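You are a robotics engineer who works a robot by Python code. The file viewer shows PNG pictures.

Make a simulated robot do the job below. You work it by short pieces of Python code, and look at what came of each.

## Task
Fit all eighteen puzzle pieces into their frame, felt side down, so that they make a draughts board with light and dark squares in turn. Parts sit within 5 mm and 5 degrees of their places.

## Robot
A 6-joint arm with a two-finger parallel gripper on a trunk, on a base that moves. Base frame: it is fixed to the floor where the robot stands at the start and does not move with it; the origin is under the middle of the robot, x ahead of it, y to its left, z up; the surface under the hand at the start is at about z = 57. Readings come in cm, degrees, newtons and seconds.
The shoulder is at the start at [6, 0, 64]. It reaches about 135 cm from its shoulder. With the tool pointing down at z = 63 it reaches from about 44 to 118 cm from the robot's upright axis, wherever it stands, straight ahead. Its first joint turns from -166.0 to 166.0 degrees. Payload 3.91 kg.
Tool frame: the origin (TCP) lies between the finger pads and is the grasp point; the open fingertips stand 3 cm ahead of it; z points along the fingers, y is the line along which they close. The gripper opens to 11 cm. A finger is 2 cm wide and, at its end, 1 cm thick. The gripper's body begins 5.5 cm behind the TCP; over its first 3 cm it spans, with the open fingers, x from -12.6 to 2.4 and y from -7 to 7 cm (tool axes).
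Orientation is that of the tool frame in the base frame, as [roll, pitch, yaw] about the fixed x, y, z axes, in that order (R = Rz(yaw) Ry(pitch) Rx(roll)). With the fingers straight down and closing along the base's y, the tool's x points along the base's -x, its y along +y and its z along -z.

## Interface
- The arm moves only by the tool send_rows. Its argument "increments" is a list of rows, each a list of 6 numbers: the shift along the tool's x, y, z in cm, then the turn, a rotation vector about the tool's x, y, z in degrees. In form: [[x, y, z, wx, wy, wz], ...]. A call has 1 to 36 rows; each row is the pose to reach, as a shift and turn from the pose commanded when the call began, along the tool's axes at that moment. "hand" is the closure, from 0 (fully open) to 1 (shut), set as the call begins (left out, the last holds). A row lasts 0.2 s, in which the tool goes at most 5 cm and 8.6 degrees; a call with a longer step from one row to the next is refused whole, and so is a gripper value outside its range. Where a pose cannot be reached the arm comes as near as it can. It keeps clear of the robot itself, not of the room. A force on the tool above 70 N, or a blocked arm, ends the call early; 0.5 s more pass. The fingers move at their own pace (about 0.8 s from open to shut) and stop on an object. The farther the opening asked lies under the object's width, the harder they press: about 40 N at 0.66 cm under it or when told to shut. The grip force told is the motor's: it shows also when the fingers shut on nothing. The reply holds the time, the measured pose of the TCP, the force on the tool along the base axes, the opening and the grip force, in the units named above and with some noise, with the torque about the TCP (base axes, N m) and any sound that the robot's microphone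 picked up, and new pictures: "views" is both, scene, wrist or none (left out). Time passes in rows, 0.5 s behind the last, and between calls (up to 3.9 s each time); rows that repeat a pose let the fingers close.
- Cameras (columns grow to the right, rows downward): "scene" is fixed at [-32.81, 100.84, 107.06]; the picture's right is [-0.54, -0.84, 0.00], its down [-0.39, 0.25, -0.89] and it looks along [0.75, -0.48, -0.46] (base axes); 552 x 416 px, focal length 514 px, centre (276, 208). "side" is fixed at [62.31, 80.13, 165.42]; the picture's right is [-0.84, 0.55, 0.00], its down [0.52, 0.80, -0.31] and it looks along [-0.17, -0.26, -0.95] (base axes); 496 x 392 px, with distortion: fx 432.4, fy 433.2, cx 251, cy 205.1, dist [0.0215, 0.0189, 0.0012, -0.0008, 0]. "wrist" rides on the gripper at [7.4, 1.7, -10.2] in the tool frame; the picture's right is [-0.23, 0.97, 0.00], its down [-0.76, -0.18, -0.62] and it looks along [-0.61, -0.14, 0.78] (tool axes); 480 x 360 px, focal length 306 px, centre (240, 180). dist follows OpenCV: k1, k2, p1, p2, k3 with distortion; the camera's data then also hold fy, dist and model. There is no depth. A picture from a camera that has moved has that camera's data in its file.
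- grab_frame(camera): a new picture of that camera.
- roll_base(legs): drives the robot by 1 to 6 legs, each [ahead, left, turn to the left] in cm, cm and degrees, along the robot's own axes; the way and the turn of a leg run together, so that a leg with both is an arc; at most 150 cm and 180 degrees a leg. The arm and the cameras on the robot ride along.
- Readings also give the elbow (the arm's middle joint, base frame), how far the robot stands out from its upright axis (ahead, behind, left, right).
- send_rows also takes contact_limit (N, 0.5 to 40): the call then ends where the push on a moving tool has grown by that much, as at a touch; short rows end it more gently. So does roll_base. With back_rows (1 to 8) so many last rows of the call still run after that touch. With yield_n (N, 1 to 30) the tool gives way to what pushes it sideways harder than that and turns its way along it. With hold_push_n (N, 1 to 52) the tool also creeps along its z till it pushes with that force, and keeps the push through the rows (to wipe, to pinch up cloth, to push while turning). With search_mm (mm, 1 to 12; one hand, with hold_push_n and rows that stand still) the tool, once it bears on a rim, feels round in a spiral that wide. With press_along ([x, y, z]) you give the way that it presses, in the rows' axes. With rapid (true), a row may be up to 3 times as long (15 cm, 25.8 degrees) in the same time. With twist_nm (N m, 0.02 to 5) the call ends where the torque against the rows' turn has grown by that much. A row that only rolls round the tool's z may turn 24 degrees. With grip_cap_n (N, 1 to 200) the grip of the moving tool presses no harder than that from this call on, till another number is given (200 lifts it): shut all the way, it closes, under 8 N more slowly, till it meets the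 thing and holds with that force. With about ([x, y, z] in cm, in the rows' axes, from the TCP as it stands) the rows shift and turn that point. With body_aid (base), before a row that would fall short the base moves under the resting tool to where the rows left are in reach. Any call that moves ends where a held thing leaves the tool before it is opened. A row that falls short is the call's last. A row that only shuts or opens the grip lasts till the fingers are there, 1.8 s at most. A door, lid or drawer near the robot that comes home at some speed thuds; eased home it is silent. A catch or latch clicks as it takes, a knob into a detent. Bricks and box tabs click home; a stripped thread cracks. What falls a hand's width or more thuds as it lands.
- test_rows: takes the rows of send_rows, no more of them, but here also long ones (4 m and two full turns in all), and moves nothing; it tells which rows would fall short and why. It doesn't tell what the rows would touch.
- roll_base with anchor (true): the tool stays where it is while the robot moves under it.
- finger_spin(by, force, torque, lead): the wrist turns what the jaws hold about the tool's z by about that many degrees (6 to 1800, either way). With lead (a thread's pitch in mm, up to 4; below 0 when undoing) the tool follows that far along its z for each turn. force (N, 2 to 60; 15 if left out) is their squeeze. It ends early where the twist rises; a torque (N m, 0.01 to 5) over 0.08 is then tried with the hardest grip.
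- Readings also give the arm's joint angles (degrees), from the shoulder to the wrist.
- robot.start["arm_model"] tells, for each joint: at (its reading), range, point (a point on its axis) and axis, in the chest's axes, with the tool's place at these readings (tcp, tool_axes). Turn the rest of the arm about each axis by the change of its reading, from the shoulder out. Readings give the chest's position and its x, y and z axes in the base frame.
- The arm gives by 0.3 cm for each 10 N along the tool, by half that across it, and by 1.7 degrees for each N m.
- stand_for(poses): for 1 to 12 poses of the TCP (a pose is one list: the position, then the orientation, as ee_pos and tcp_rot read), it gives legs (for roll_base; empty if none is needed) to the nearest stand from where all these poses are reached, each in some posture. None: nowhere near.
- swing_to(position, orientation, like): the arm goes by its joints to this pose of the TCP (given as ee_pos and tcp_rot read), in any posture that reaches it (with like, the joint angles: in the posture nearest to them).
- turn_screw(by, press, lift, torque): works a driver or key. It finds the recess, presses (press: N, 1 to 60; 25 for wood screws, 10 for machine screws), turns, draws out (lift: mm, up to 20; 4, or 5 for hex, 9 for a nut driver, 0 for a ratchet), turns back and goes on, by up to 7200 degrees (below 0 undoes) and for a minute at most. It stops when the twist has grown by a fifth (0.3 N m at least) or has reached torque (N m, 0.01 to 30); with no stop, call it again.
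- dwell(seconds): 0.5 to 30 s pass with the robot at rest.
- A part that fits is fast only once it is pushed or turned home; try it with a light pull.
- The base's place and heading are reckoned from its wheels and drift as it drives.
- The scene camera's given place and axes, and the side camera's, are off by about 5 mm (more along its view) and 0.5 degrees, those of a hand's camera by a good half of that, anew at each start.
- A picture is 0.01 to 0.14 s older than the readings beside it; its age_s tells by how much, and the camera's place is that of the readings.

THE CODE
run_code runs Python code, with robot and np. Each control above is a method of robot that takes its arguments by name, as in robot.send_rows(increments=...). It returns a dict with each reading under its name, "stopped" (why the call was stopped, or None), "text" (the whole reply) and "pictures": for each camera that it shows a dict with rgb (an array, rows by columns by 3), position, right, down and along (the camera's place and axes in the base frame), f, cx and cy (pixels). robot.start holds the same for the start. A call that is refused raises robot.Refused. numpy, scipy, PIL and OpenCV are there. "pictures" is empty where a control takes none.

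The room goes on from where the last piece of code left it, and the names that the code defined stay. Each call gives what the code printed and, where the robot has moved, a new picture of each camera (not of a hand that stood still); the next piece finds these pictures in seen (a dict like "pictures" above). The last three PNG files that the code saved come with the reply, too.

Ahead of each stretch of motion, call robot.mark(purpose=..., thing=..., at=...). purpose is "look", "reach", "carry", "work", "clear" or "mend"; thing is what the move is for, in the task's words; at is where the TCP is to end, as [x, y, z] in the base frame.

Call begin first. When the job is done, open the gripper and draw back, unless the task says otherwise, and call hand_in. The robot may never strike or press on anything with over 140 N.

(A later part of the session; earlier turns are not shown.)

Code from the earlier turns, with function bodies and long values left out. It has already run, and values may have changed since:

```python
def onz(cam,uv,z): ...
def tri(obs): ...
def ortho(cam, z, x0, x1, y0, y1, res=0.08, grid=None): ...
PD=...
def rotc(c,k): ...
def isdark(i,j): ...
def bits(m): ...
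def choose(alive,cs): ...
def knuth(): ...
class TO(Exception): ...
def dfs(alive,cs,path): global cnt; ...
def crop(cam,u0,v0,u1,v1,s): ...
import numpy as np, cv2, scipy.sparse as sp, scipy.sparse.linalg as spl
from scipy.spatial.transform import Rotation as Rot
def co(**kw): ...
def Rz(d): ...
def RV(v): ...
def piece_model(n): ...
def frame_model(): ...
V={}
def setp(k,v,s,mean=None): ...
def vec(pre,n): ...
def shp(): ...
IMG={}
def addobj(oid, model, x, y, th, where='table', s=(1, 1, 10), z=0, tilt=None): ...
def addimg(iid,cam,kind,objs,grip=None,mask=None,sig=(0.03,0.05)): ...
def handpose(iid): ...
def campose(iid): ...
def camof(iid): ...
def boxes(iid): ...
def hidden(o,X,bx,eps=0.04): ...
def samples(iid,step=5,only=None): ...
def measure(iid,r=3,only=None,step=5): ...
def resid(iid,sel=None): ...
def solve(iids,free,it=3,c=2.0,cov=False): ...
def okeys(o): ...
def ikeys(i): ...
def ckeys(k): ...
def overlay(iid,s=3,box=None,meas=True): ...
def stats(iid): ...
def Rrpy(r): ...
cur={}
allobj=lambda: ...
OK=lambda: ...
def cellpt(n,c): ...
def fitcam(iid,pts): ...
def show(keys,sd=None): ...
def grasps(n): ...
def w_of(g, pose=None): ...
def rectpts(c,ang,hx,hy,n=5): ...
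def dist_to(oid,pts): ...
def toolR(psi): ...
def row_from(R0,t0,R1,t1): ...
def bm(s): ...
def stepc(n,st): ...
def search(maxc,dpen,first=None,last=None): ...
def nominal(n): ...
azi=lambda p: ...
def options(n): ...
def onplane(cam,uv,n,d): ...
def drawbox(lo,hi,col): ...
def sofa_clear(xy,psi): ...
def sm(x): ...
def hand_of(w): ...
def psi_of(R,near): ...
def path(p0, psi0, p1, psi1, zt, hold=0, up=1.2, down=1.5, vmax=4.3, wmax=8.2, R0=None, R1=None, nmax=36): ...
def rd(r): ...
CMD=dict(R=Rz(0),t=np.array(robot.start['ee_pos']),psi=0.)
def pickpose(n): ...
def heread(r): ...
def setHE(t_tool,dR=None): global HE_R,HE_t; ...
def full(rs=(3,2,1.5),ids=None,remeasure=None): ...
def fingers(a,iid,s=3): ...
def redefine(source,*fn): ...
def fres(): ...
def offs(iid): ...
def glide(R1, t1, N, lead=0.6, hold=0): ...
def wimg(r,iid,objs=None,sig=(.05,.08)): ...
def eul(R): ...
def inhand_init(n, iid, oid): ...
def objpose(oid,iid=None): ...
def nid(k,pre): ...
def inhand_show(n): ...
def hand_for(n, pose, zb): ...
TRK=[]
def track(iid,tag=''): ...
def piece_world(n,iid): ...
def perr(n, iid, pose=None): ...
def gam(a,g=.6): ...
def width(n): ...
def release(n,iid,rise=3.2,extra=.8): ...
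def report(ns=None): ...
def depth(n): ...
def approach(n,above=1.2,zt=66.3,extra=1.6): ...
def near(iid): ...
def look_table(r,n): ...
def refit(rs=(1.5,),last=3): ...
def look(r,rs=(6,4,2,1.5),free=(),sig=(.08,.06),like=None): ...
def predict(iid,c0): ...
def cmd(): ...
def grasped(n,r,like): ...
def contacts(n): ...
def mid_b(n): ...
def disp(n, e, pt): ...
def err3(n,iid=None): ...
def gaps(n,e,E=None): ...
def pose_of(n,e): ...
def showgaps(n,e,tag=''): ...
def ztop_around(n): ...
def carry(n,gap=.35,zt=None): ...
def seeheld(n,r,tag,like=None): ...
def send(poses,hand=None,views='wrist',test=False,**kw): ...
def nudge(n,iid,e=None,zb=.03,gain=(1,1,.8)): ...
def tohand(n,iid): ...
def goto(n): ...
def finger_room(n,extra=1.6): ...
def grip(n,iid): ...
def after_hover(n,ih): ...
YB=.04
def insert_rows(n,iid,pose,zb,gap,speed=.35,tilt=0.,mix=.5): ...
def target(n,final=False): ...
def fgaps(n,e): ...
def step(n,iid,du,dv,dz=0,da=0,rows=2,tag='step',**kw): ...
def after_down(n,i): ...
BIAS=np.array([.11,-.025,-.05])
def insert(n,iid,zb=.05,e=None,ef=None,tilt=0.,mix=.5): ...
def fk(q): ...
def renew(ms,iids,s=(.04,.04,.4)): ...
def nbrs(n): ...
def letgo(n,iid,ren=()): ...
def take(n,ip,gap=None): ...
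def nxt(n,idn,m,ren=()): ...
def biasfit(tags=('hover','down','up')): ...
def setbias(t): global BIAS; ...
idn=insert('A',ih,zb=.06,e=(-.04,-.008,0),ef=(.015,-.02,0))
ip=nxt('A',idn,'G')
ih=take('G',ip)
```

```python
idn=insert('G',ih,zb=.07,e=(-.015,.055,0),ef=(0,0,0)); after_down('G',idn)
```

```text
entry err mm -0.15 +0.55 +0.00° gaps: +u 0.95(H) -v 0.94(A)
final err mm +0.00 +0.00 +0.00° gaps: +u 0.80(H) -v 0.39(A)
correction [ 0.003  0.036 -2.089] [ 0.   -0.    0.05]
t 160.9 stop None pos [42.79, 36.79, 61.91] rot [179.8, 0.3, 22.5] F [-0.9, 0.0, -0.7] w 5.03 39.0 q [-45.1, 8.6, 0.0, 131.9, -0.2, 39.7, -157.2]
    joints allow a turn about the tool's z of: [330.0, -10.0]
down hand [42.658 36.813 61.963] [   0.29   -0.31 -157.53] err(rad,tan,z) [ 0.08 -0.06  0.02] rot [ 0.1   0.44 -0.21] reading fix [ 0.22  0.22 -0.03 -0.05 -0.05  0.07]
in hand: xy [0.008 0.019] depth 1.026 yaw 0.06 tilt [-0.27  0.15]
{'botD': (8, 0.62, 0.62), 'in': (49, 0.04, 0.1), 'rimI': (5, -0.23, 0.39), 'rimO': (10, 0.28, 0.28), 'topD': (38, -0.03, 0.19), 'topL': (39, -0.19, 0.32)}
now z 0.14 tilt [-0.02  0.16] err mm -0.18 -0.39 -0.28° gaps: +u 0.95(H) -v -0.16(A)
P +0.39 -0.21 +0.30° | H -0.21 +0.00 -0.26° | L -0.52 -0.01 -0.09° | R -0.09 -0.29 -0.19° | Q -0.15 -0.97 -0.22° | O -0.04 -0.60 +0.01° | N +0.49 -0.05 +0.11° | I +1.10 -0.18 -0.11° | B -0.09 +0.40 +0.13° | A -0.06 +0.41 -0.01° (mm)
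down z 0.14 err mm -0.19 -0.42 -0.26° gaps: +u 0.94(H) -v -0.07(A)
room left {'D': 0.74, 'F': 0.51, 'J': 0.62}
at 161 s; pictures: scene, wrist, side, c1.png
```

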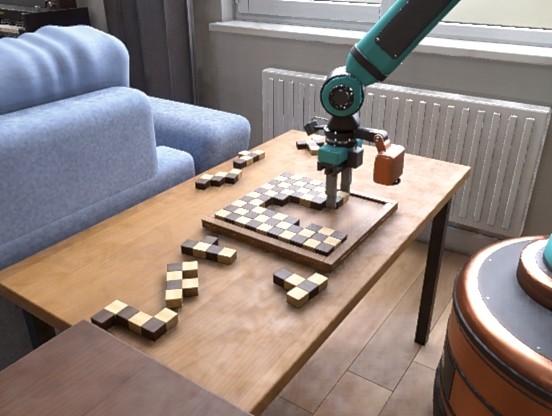

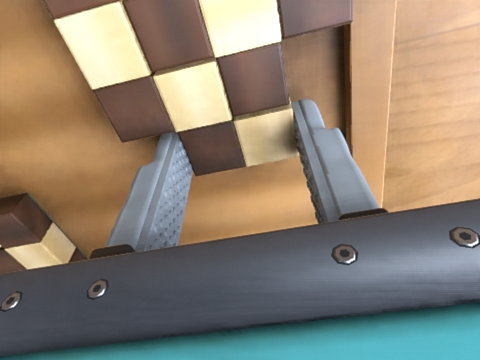

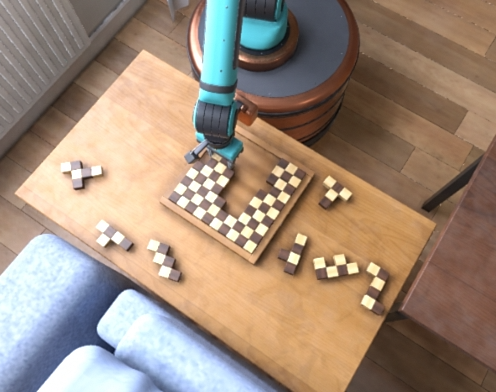

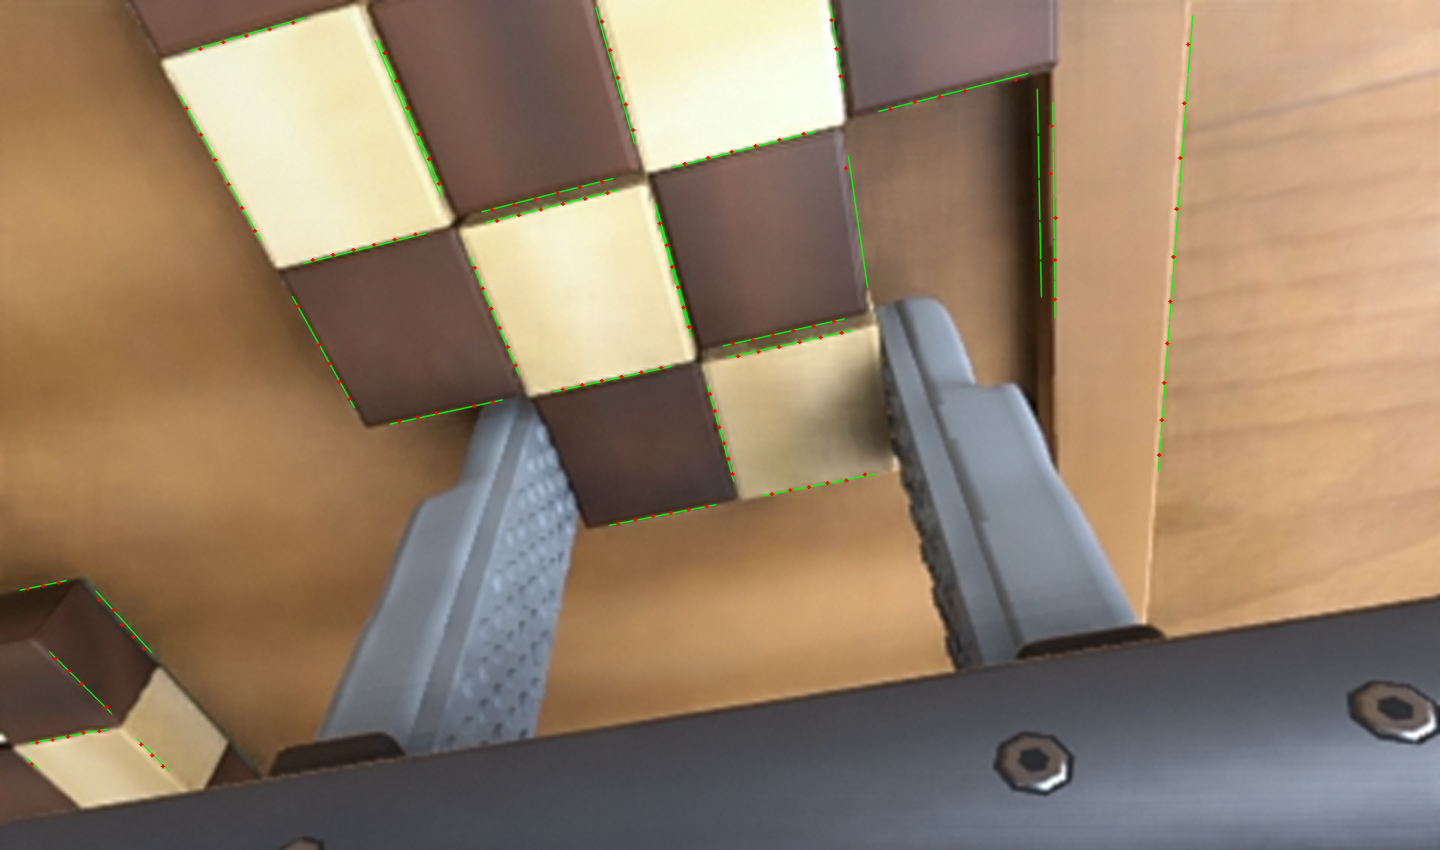

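```python
renew(['A'],[idn]); ip=nxt('G',idn,'F')
```

```text
t 163.4 stop None pos [42.58, 36.6, 65.19] rot [-179.8, -0.1, 22.5] F [-0.2, -0.3, -0.2] w 5.94 0.0 q [-45.2, 6.0, 0.0, 130.8, 0.0, 43.0, -157.3]
    joints allow a turn about the tool's z of: [330.0, -10.0]
up hand [42.566 36.805 65.124] [   0.04    0.05 -157.59] err(rad,tan,z) [ 0.011 -0.001 -0.019] rot [ 0.19  0.   -0.27] reading fix [-0.03 -0.07 -0.04 -0.09  0.01  0.02]
{'botD': (16, 0.65, 0.65), 'in': (55, -0.03, 0.11), 'rimI': (23, -0.2, 0.2), 'rimIb': (17, -0.48, 0.53), 'rimO': (7, 0.03, 0.12), 'topD': (40, 0.14, 0.29), 'topL': (59, -0.09, 0.14)}
P +0.39 -0.20 +0.29° | H -0.20 +0.04 -0.27° | L -0.52 +0.00 -0.10° | R -0.09 -0.28 -0.19° | Q -0.14 -0.96 -0.23° | O -0.03 -0.59 +0.00° | N +0.46 -0.04 +0.11° | I +1.06 -0.16 -0.11° | B -0.12 +0.43 +0.11° | A -0.28 +0.00 -0.18° | G -0.45 -0.85 -0.31° (mm)
12 every row is in reach sofa 17.6
t 166.2 stop None pos [42.71, 67.92, 62.77] rot [179.7, 0.2, 34.3] F [0.6, -0.1, -1.0] w 6.72 0.0 q [-61.7, 27.5, 0.0, 101.3, -0.3, 51.3, -152.5]
    joints allow a turn about the tool's z of: [320.0, -20.0]
{'botD': (23, 0.15, 0.2), 'in': (61, -0.1, 0.18), 'rimI': (9, -0.34, 0.35), 'rimO': (6, 0.41, 0.41), 'topD': (62, 0.24, 0.32), 'topL': (65, -0.07, 0.17)}
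pre hand [42.717 67.955 62.875] [   0.26   -0.15 -145.67] err(rad,tan,z) [-0.023 -0.089  0.037] rot [-0.17  0.25 -0.  ] reading fix [-0.05  0.    0.06 -0.03  0.   -0.  ]
moved [-0.01  0.    0.1 ]
(np.float64(1.6528104192862614), 'frame')
at 166 s; pictures: scene, wrist, side, c1.png
```

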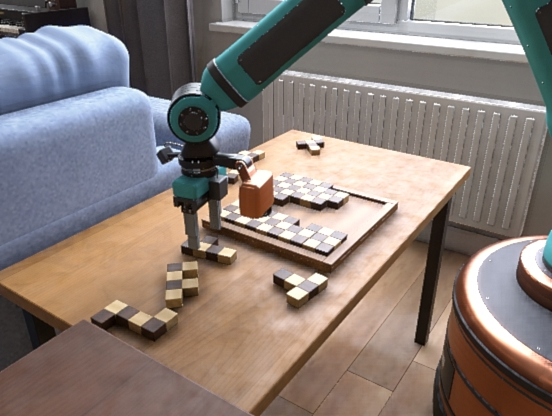

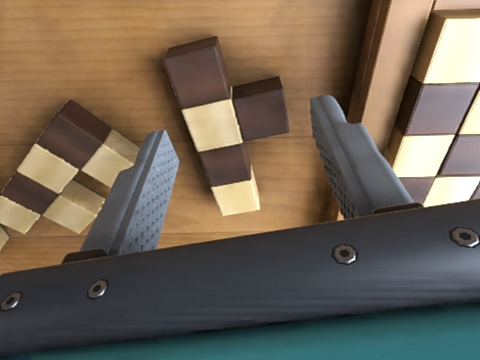

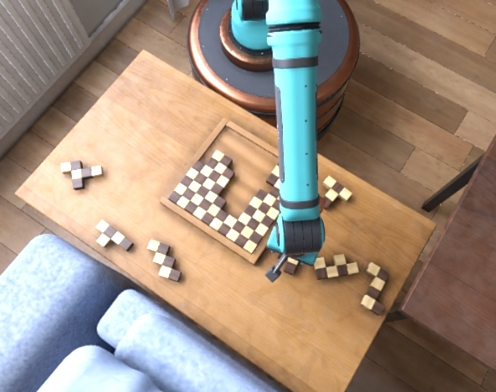

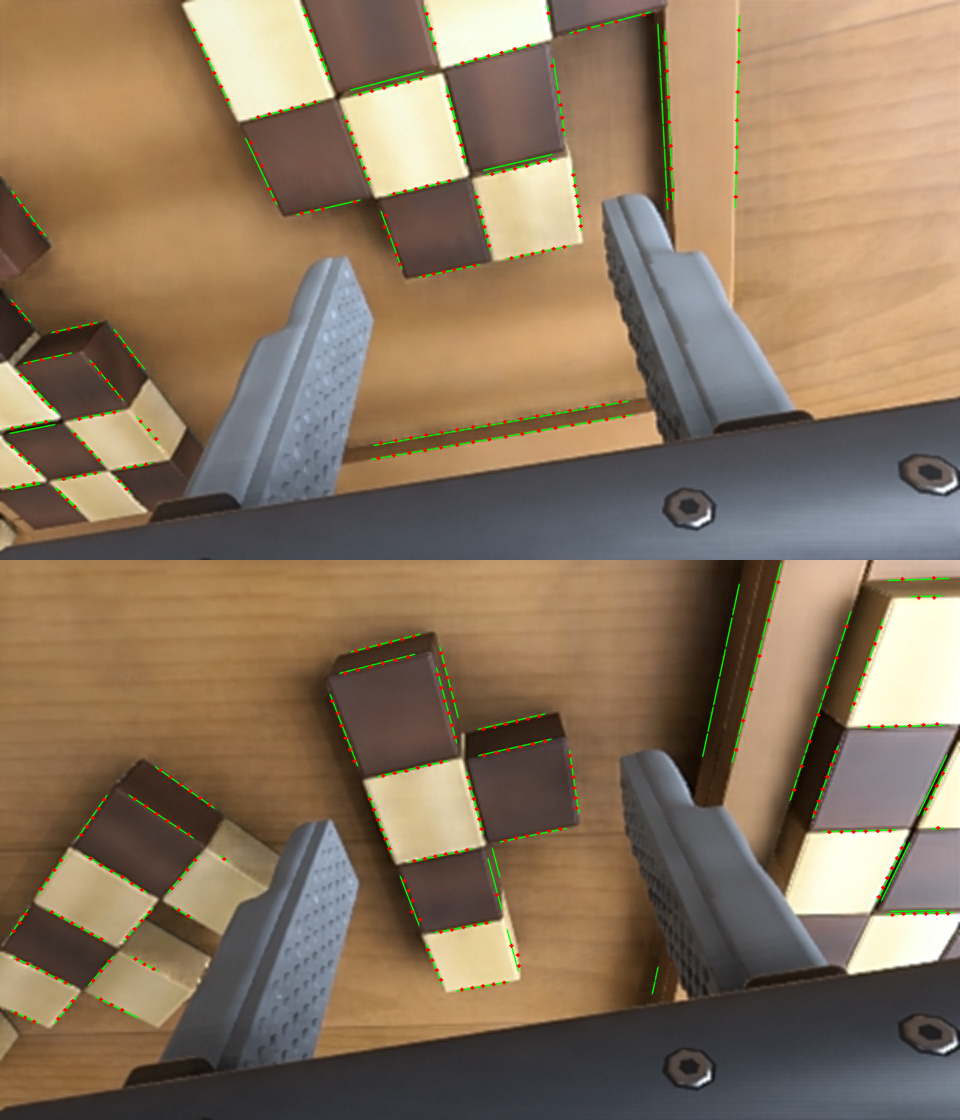

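```python
TGT={}
_target=target
def target(n,final=False):
    return np.array(TGT[n]) if (n in TGT and not final) else _target(n,final)
TGT['F']=(-.06,-.065,-.05)
ih=take('F',ip)
```

```text
finger room (np.float64(1.6528104192862614), 'frame')
t 167.4 stop None pos [42.55, 68.07, 60.75] rot [179.7, 0.2, 34.3] F [-0.1, 0.3, 0.6] w 6.72 0.0 q [-61.8, 28.7, 0.0, 101.9, -0.3, 49.5, -152.4]
    joints allow a turn about the tool's z of: [320.0, -20.0]
t 168.4 stop None pos [42.55, 68.07, 60.69] rot [179.8, -0.1, 34.5] F [0.0, -0.9, 0.3] w 5.0 39.4 q [-61.8, 28.5, 0.0, 102.2, -0.3, 49.1, -152.4]
    mean force: [0.01, 0.03, -0.19]
    joints allow a turn about the tool's z of: [320.0, -20.0]
in hand: xy [0.025 0.005] depth 0.792 yaw 0.21 tilt [-0.27 -0.09]
grip hand [42.612 68.022 60.846] [   0.27    0.09 -145.58] err(rad,tan,z) [ 0.009 -0.046 -0.032] rot [-0.28  0.04 -0.01] reading fix [ 0.03  0.12  0.01 -0.01 -0.   -0.01]
{'botD': (25, -0.01, 0.11), 'in': (54, -0.09, 0.14), 'rimI': (11, -0.23, 0.23), 'rimO': (8, 0.4, 0.4), 'topD': (52, 0.07, 0.23), 'topL': (51, -0.08, 0.2)}
bias [ 0.1   -0.051 -0.044]
target err mm -0.60 -0.65 -0.05° gaps: +u 0.82(G) +v 0.84(G) -v 0.39(W)
32 every row is in reach sofa 17.7
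t 175.0 stop None pos [41.32, 33.26, 64.0] rot [179.6, -0.1, -157.2] F [0.6, 0.8, 0.2] w 5.0 39.6 q [-43.2, 3.8, 0.0, 134.8, 0.6, 41.1, 20.0]
    joints allow a turn about the tool's z of: [150.0, -190.0]
hover hand [41.17  33.258 64.14 ] [ 0.38  0.13 22.76] err(rad,tan,z) [ 0.031 -0.037  0.042] rot [ 0.12 -0.01  0.21] reading fix [-0.12  0.07 -0.01  0.    0.    0.02]
in hand: xy [ 0.029 -0.023] depth 0.790 yaw 0.04 tilt [-0.25 -0.23]
{'botD': (15, -0.01, 0.25), 'in': (34, 0.06, 0.12), 'rimI': (3, 0.06, 0.06), 'rimO': (13, 0.09, 0.13), 'topD': (38, 0.22, 0.24), 'topL': (16, -0.1, 0.14)}
now z 2.09 tilt [ 0.14 -0.1 ] err mm -1.24 -0.95 -0.01° gaps: +u 1.46(G) +v 1.12(G) -v 0.12(W)
P +0.40 -0.18 +0.30° | H -0.19 +0.06 -0.25° | L -0.52 +0.04 -0.08° | R -0.11 -0.24 -0.18° | Q -0.18 -0.91 -0.24° | O -0.09 -0.53 -0.02° | N +0.44 -0.01 +0.12° | I +1.05 -0.15 -0.09° | B -0.11 +0.43 +0.12° | A -0.24 -0.09 -0.17° | G -0.41 -0.84 -0.29° (mm)
in hand: xy [ 0.028 -0.021] depth 0.790 yaw 0.04 tilt [-0.25 -0.23]
hover err mm -1.19 -0.97 -0.01° gaps: +u 1.46(G) +v 1.14(G) -v 0.10(W)
at 175 s; pictures: scene, wrist, side, c1.png
```

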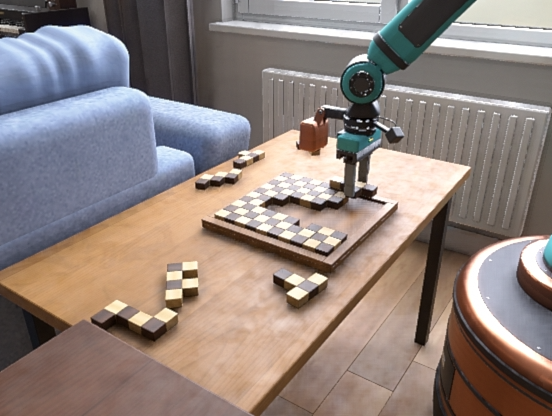

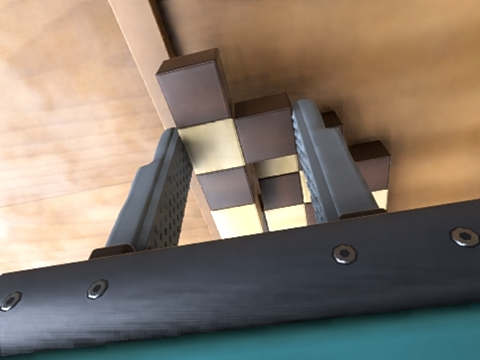

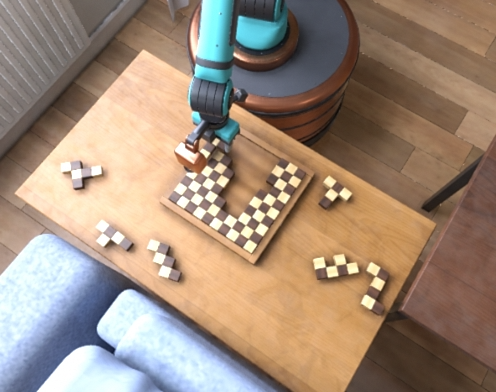

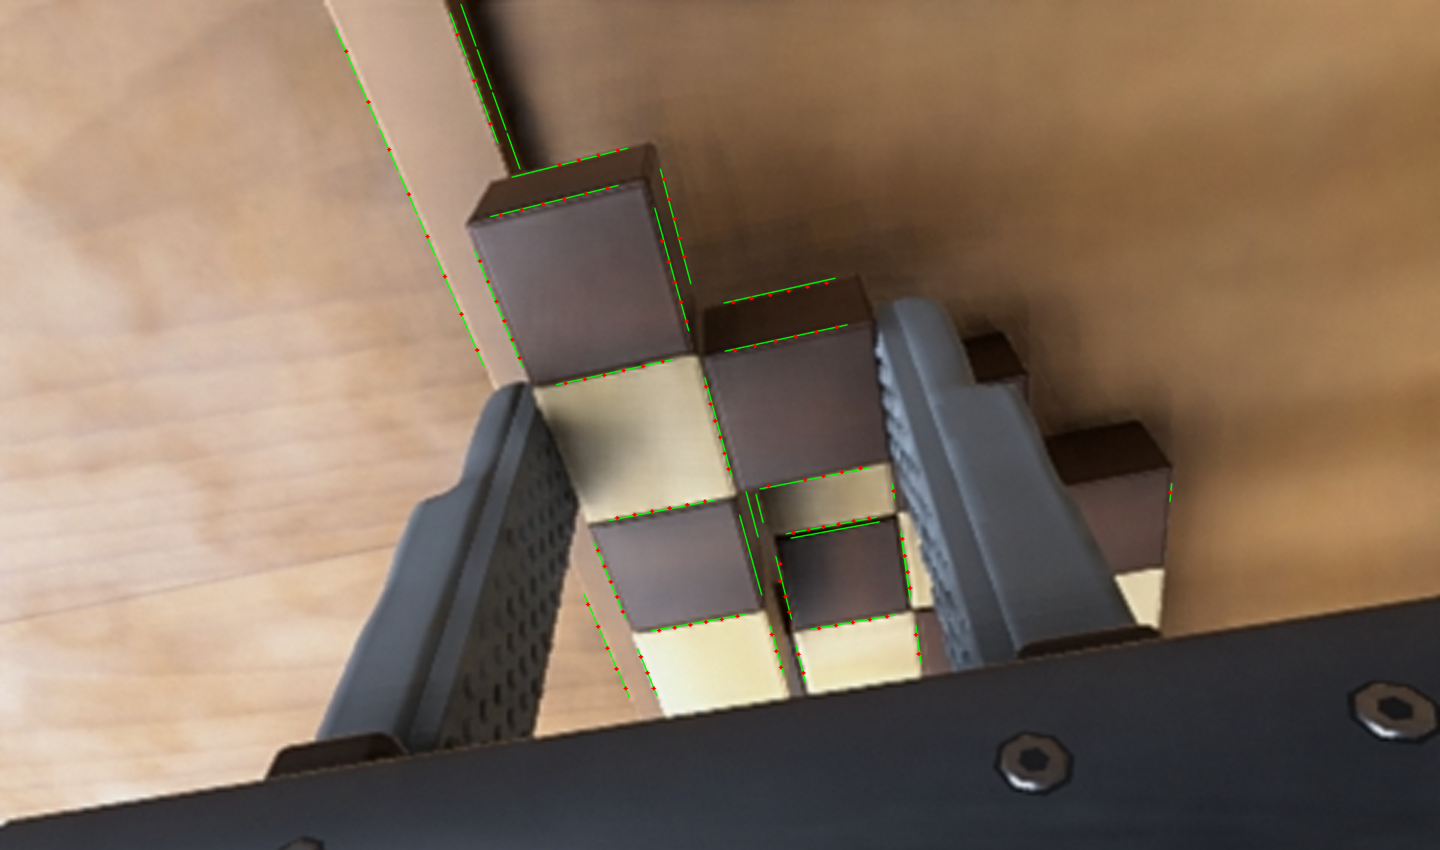

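```python
def insert2(n,iid,way,zb=.06,mix=.6,speed=.33,hold=1,limit=4,yaw=None):
    # way: [(height of the underside, du mm, dv mm)], from high to low
    e0=err3(n,iid); z0=perr(n,iid)[0][2]; c0=cmd(); Rm,tm=handpose(iid); R,t=objpose(cur[n],iid); m=np.r_[np.mean(PD[n][3],0)*V['p'],0]
    ya=(_target(n)[2] if yaw is None else yaw)-e0[2]; arm=R@m+t-tm
    serr=mix*((tm-c0[1])-Rz(azi(tm))@BIAS); yc=.6*ya+.3*(np.degrees(Rot.from_matrix(Rm@c0[0].T).as_rotvec()[2])-YB)
    H=z0-zb; k=max(int(np.ceil(H/speed))+1,3); wts=np.ones(k); wts[0]=.4; wts[-1]=.5; zs=z0-H*np.cumsum(wts)/wts.sum()
    wz=[z0]+[w[0] for w in way]; wu=[e0[0]*10]+[w[1] for w in way]; wv=[e0[1]*10]+[w[2] for w in way]; pp=[]
    for i,z in enumerate(zs):
        du=np.interp(-z,-np.array(wz),wu)/10-e0[0]; dv=np.interp(-z,-np.array(wz),wv)/10-e0[1]; s=min(1,(i+1)/2)
        d=Rz(V['frame:2'])@[du,dv,z-z0]+s*(serr-(Rz(.6*ya)@arm-arm)); pp.append((Rz(yc*s)@c0[0],c0[1]+d))
    print('lateral cmd mm',[tuple(((Rz(-V['frame:2'])@(p[1]-c0[1]))[:2]*10).round(1).tolist()) for p in pp],'yaw %.2f'%yc)
    r=send(pp+[pp[-1]]*hold,contact_limit=limit); rd(r)
    return seeheld(n,r,'down' if r['stopped'] is None else 'blocked',like=predict(iid,c0) if r['stopped'] is None else None)
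idn=insert2('F',ih,[(1.7,-.9,-.75),(1.2,-.4,-.35),(.4,-.15,-.3)]); after_down('F',idn)
```

```text
lateral cmd mm [(-0.1, 0.0), (-0.1, 0.1), (0.2, 0.4), (0.5, 0.5), (0.5, 0.5), (0.6, 0.6), (0.7, 0.6), (0.7, 0.6)] yaw 0.01
t 177.1 stop None pos [41.29, 33.28, 62.17] rot [179.6, -0.1, -157.2] F [-1.0, 0.0, -0.5] w 5.0 39.4 q [-43.3, 5.6, 0.0, 135.5, 0.6, 38.7, 20.0]
    joints allow a turn about the tool's z of: [150.0, -190.0]
down hand [41.276 33.401 62.078] [ 0.33  0.15 22.75] err(rad,tan,z) [ 0.124 -0.037 -0.044] rot [0.08 0.03 0.2 ] reading fix [-0.12  0.03 -0.03  0.01 -0.   -0.02]
in hand: xy [ 0.027 -0.022] depth 0.793 yaw 0.09 tilt [-0.24 -0.23]
{'botD': (8, -0.13, 0.19), 'in': (26, 0.13, 0.14), 'rimI': (3, 0.66, 0.66), 'rimO': (9, 0.02, 0.06), 'topD': (30, 0.13, 0.22), 'topL': (27, -0.02, 0.09)}
now z 0.03 tilt [ 0.1  -0.08] err mm +0.25 -0.03 +0.03° gaps: +u 0.03(G) +v 0.19(G) -v 1.01(W)
P +0.40 -0.18 +0.30° | H -0.19 +0.05 -0.25° | L -0.52 +0.04 -0.08° | R -0.11 -0.24 -0.18° | Q -0.18 -0.91 -0.24° | O -0.09 -0.53 -0.02° | N +0.44 +0.00 +0.12° | I +1.05 -0.14 -0.09° | B -0.11 +0.44 +0.12° | A -0.22 -0.08 -0.17° | G -0.39 -0.81 -0.30° (mm)
down z 0.03 err mm +0.25 -0.02 -0.00° gaps: +u 0.03(G) +v 0.23(G) -v 1.06(W)
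room left {'J': 0.94}
at 177 s; pictures: scene, wrist, side, c1.png
```

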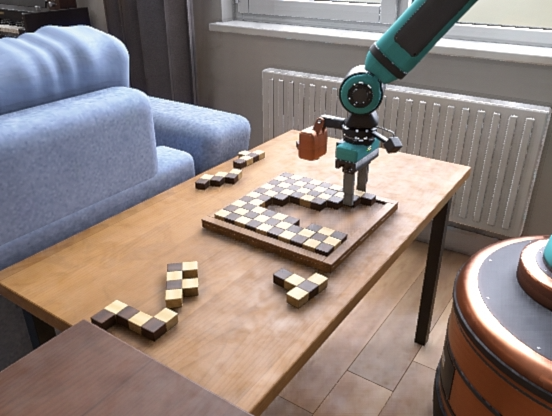

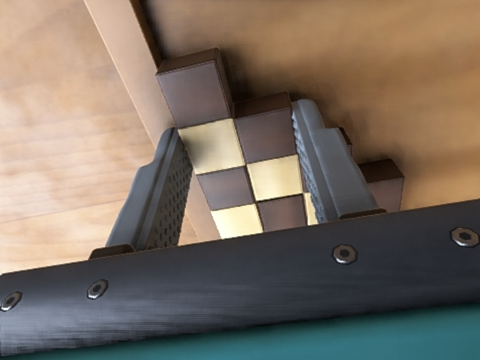

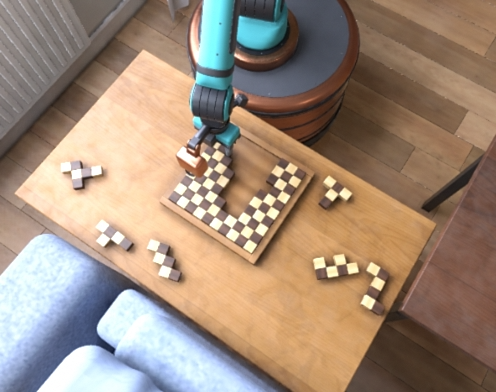

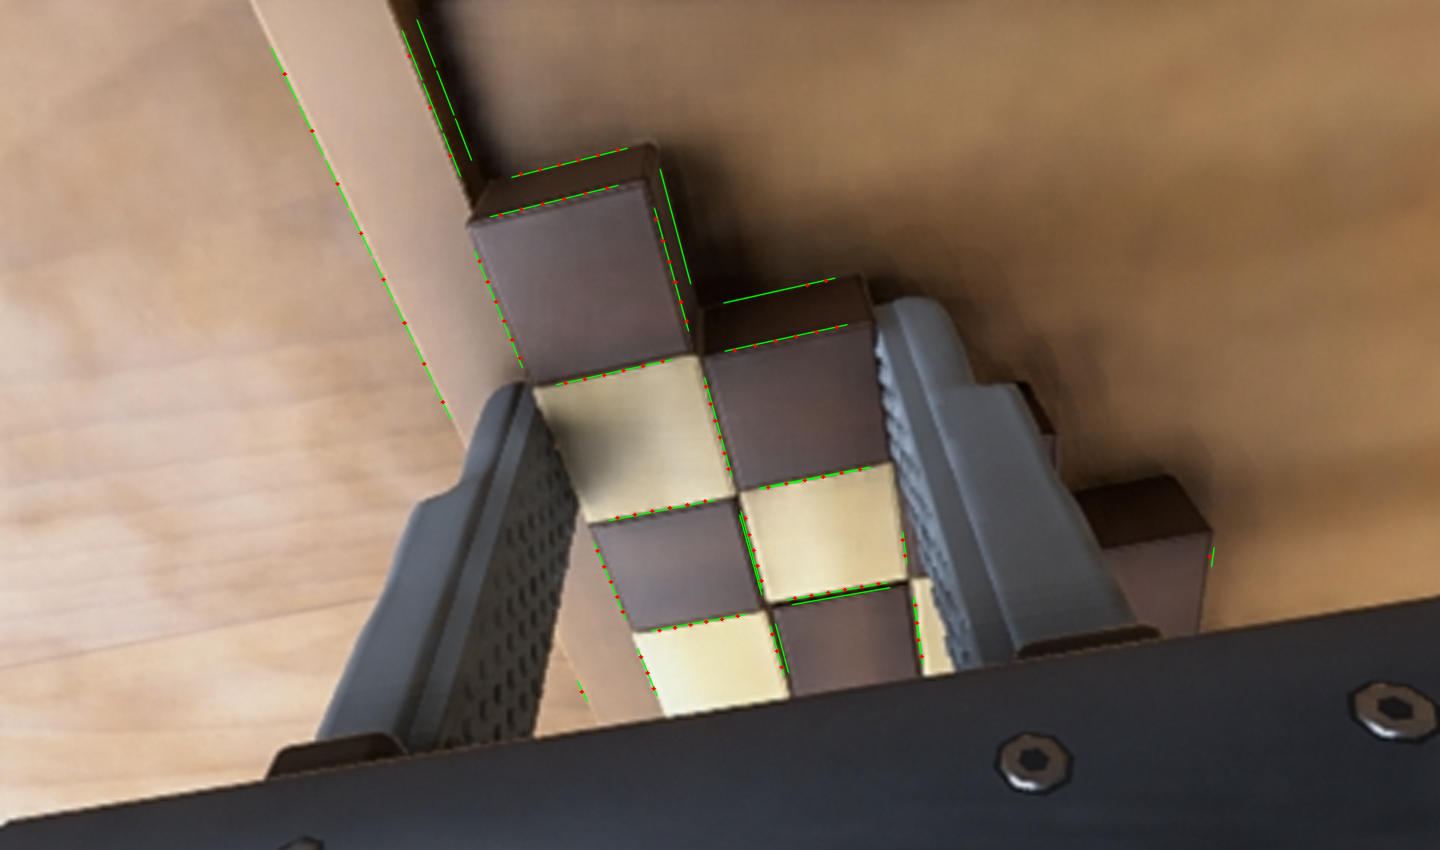

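```python
renew(['G'],[idn]); ip=nxt('F',idn,'J')
```

```text
t 179.4 stop None pos [41.31, 33.35, 65.3] rot [179.6, -0.2, -157.7] F [-0.1, -0.4, 0.9] w 5.91 0.1 q [-43.3, 3.0, 0.0, 134.2, 0.5, 42.7, 20.6]
    joints allow a turn about the tool's z of: [150.0, -190.0]
up hand [41.223 33.4   65.271] [ 0.3   0.24 22.4 ] err(rad,tan,z) [ 0.085 -0.001 -0.051] rot [ 0.08  0.12 -0.15] reading fix [-0.01  0.01  0.03  0.02 -0.02 -0.03]
{'botD': (9, 0.32, 0.32), 'in': (45, -0.02, 0.1), 'rimI': (3, 0.48, 0.48), 'rimO': (17, -0.22, 0.22), 'topD': (36, 0.17, 0.26), 'topL': (44, -0.04, 0.13)}
P +0.39 -0.19 +0.30° | H -0.21 +0.06 -0.25° | L -0.52 +0.04 -0.08° | R -0.11 -0.24 -0.18° | Q -0.18 -0.91 -0.24° | O -0.08 -0.53 -0.02° | N +0.45 +0.00 +0.12° | I +1.05 -0.14 -0.09° | B -0.11 +0.45 +0.12° | A -0.17 -0.06 -0.14° | G -0.19 -0.58 -0.39° | F -0.21 +0.30 -0.23° (mm)
12 every row is in reach sofa 4.4
t 182.0 stop None pos [68.84, 47.96, 62.74] rot [179.8, -0.1, -142.2] F [0.1, 0.6, 0.1] w 6.74 0.2 q [-37.3, 28.8, 0.0, 99.1, 0.1, 51.8, -0.5]
    joints allow a turn about the tool's z of: [170.0, -170.0]
{'botD': (18, -0.06, 0.18), 'in': (33, 0.08, 0.1), 'topD': (19, -0.02, 0.38), 'topL': (61, -0.02, 0.15)}
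pre hand [68.83  47.93  62.827] [ 0.12  0.07 37.69] err(rad,tan,z) [ 0.02  -0.085 -0.014] rot [ 0.12  0.08 -0.33] reading fix [ 0.07  0.02  0.06 -0.   -0.01  0.01]
moved [ 0.01  0.01 -0.21]
(np.float64(2.022363914712221), 'K0')
at 182 s; pictures: scene, wrist, side, c1.png
```

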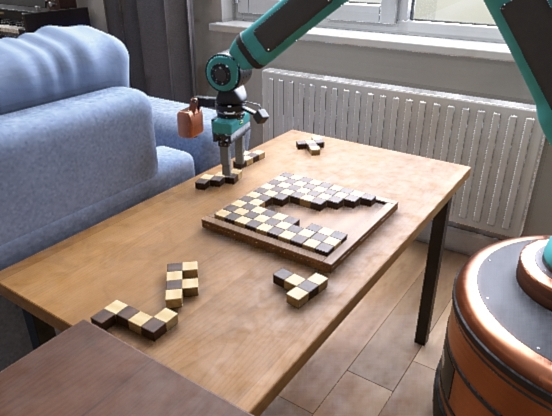

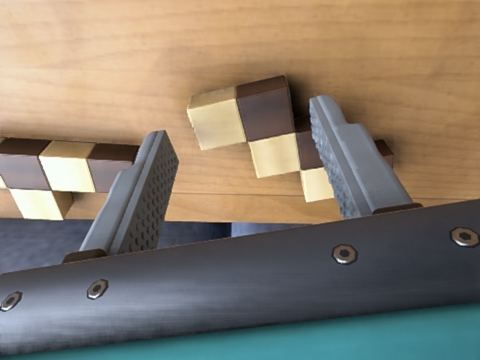

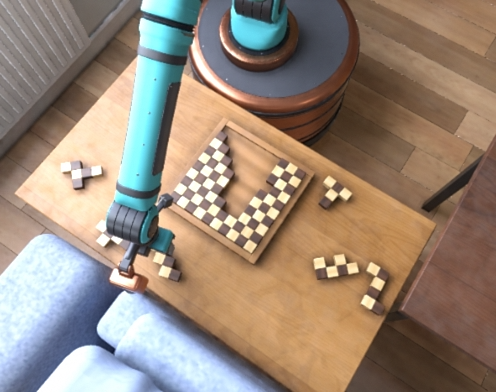

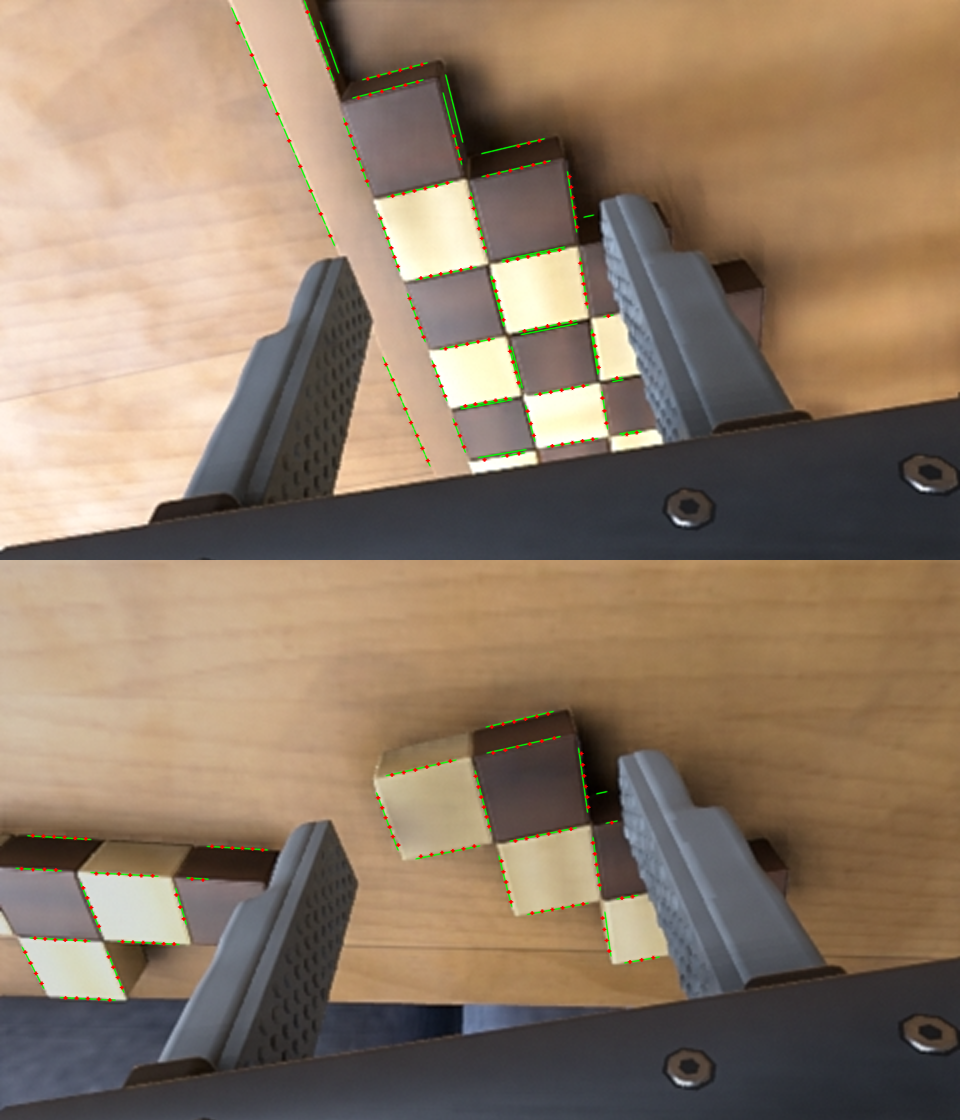

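```python
TGT['J']=(-.055,.05,-.1); ih=take('J',ip)
```

```text
finger room (np.float64(2.022363914712221), 'K0')
t 183.2 stop None pos [68.71, 48.07, 60.71] rot [179.8, 0.0, -142.2] F [0.4, 0.7, -0.4] w 6.74 0.0 q [-37.4, 29.8, 0.0, 99.8, 0.0, 50.0, -0.3]
    joints allow a turn about the tool's z of: [170.0, -170.0]
t 184.2 stop None pos [68.73, 48.03, 60.75] rot [179.9, -0.2, -142.2] F [-0.3, -0.6, -0.3] w 5.02 39.4 q [-37.4, 29.9, 0.0, 99.7, 0.0, 50.2, -0.3]
    mean force: [0.27, 0.06, 0.12]
    joints allow a turn about the tool's z of: [170.0, -170.0]
in hand: xy [-0.008 -0.036] depth 0.770 yaw -0.00 tilt [ 0.01 -0.09]
grip hand [68.757 47.998 60.869] [-0.01  0.09 37.66] err(rad,tan,z) [ 0.056 -0.075 -0.047] rot [-0.01  0.09 -0.31] reading fix [ 0.04  0.07  0.05 -0.01  0.    0.  ]
{'botD': (15, -0.15, 0.39), 'in': (27, 0.13, 0.15), 'topD': (15, 0.08, 0.2), 'topL': (45, -0.06, 0.16)}
bias [ 0.098 -0.057 -0.02 ]
target err mm -0.55 +0.50 -0.10° gaps: +u 1.13(G) -u 0.45(W) -v 0.94(F)
17 every row is in reach sofa 4.4
t 187.8 stop None pos [36.25, 31.46, 64.15] rot [-180.0, -0.2, -157.1] F [0.4, -0.6, -1.1] w 5.02 39.0 q [-46.1, -0.2, 0.0, 139.5, 0.0, 40.8, 23.2]
    joints allow a turn about the tool's z of: [150.0, -190.0]
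hover hand [36.275 31.492 64.228] [-0.05  0.33 22.98] err(rad,tan,z) [ 0.044  0.068 -0.014] rot [0.06 0.24 0.26] reading fix [-0.12  0.03  0.13  0.01 -0.01 -0.01]
in hand: xy [ 0.004 -0.039] depth 0.772 yaw -0.00 tilt [ 0.04 -0.14]
{'botD': (6, 0.65, 0.65), 'in': (26, 0.09, 0.13), 'rimI': (22, -0.08, 0.12), 'rimO': (27, -0.09, 0.17), 'rimOb': (7, 0.02, 0.1), 'topD': (13, 0.06, 0.09), 'topL': (35, -0.07, 0.1)}
now z 2.15 tilt [-0.   0.2] err mm -1.69 +1.50 +0.16° gaps: +u 2.18(F) -u -0.60(W) -v 1.89(F)
P +0.37 -0.19 +0.30° | H -0.23 +0.05 -0.26° | L -0.53 +0.03 -0.09° | R -0.12 -0.25 -0.19° | Q -0.18 -0.92 -0.25° | O -0.09 -0.54 -0.03° | N +0.45 +0.00 +0.11° | I +1.05 -0.14 -0.10° | B -0.11 +0.45 +0.11° | A -0.24 -0.06 -0.15° | G -0.34 -0.57 -0.40° | F -0.38 +0.30 -0.24° (mm)
in hand: xy [ 0.003 -0.039] depth 0.772 yaw -0.00 tilt [ 0.04 -0.13]
hover err mm -1.62 +1.47 +0.15° gaps: +u 1.94(F) -u -0.54(W) -v 1.85(F)
at 188 s; pictures: scene, wrist, side, c1.png
```

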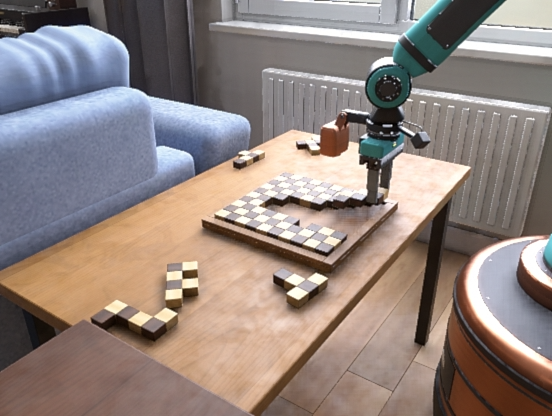

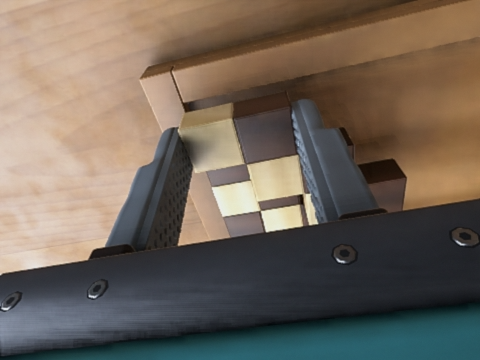

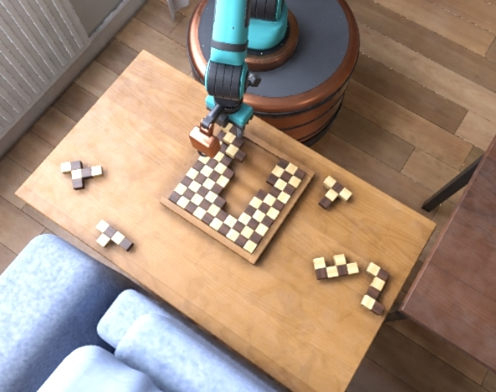

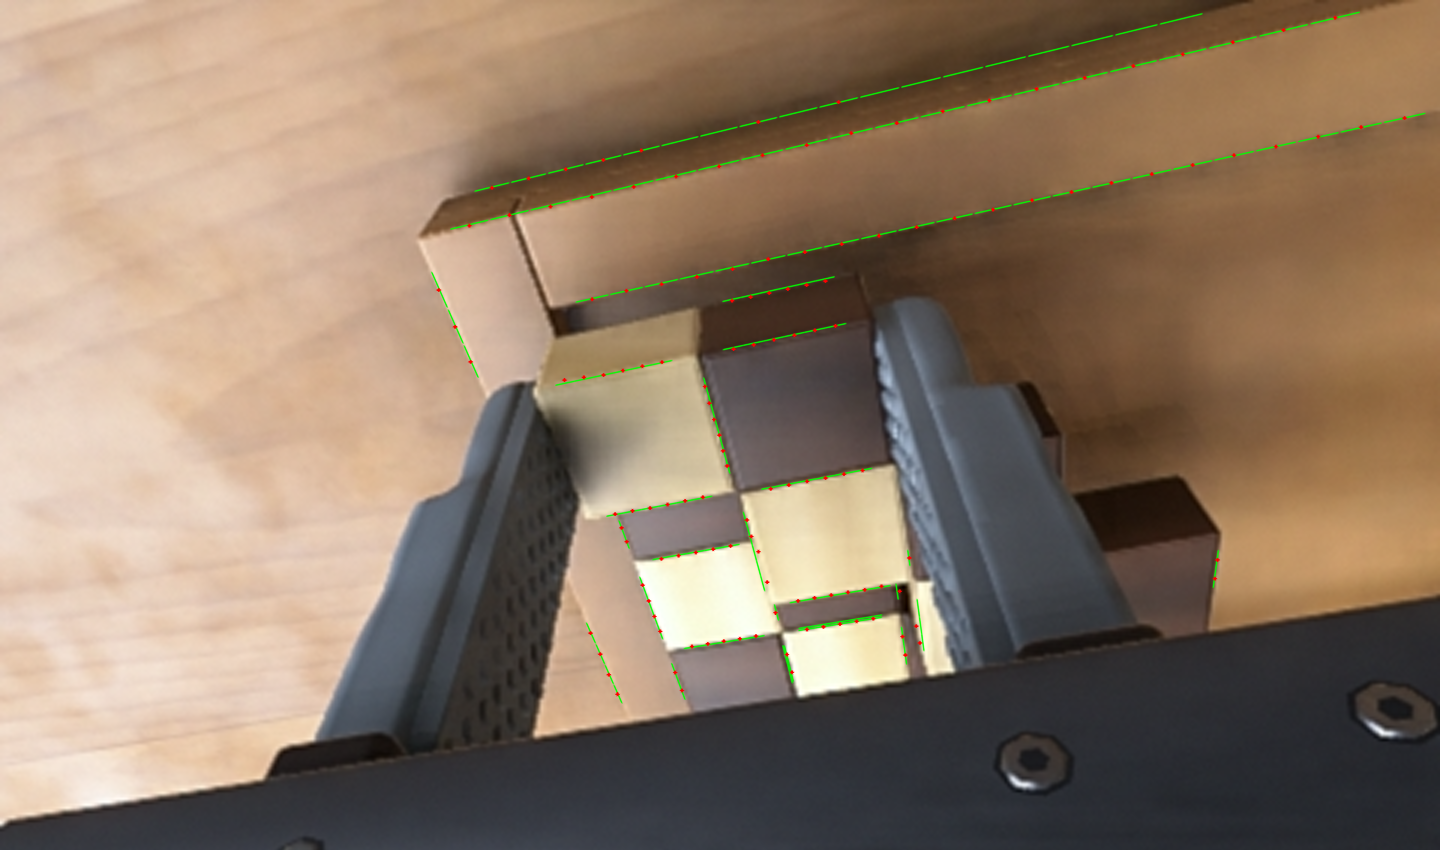

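```python
BIAS=np.array([.07,.0,-.02])
ih2=insert2('J',ih,[(1.75,-.8,.8),(1.2,-.2,.45)],zb=1.1,mix=.6,speed=.25,hold=2); after_down('J',ih2)
```

```text
lateral cmd mm [(0.0, 0.0), (0.4, -0.2), (0.7, -0.4), (0.9, -0.6), (1.1, -0.7), (1.1, -0.7)] yaw -0.03
t 189.5 stop None pos [36.48, 31.34, 63.18] rot [-180.0, -0.2, -157.1] F [0.5, -0.4, -0.1] w 5.02 39.3 q [-45.9, 0.7, 0.0, 140.0, 0.0, 39.4, 22.9]
    mean force: [0.29, -0.16, -0.67]
    joints allow a turn about the tool's z of: [150.0, -190.0]
down hand [36.429 31.407 63.194] [ 0.02  0.17 22.94] err(rad,tan,z) [ 0.012  0.007 -0.007] rot [0.05 0.06 0.26] reading fix [-0.03  0.05 -0.02  0.    0.    0.  ]
in hand: xy [ 0.002 -0.04 ] depth 0.772 yaw 0.04 tilt [ 0.04 -0.13]
{'in': (26, 0.07, 0.11), 'rimI': (21, -0.05, 0.09), 'rimO': (25, -0.11, 0.15), 'rimOb': (9, -0.09, 0.11), 'topD': (12, 0.19, 0.19), 'topL': (35, 0.01, 0.08)}
now z 1.13 tilt [0.06 0.04] err mm -0.55 +0.19 +0.16° gaps: +u 0.86(F) -u 0.52(W) -v 0.57(F)
P +0.37 -0.19 +0.30° | H -0.23 +0.05 -0.26° | L -0.54 +0.03 -0.09° | R -0.12 -0.25 -0.19° | Q -0.18 -0.92 -0.25° | O -0.08 -0.54 -0.03° | N +0.45 +0.00 +0.11° | I +1.05 -0.13 -0.10° | B -0.11 +0.45 +0.11° | A -0.24 -0.06 -0.15° | G -0.35 -0.58 -0.39° | F -0.39 +0.29 -0.25° (mm)
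down z 1.13 err mm -0.55 +0.18 +0.15° gaps: +u 0.86(F) -u 0.53(W) -v 0.56(F)
room left {'K': 0.23, 'D': 1.53, 'M': 0.63}
at 190 s; pictures: scene, wrist, side, c1.png
```

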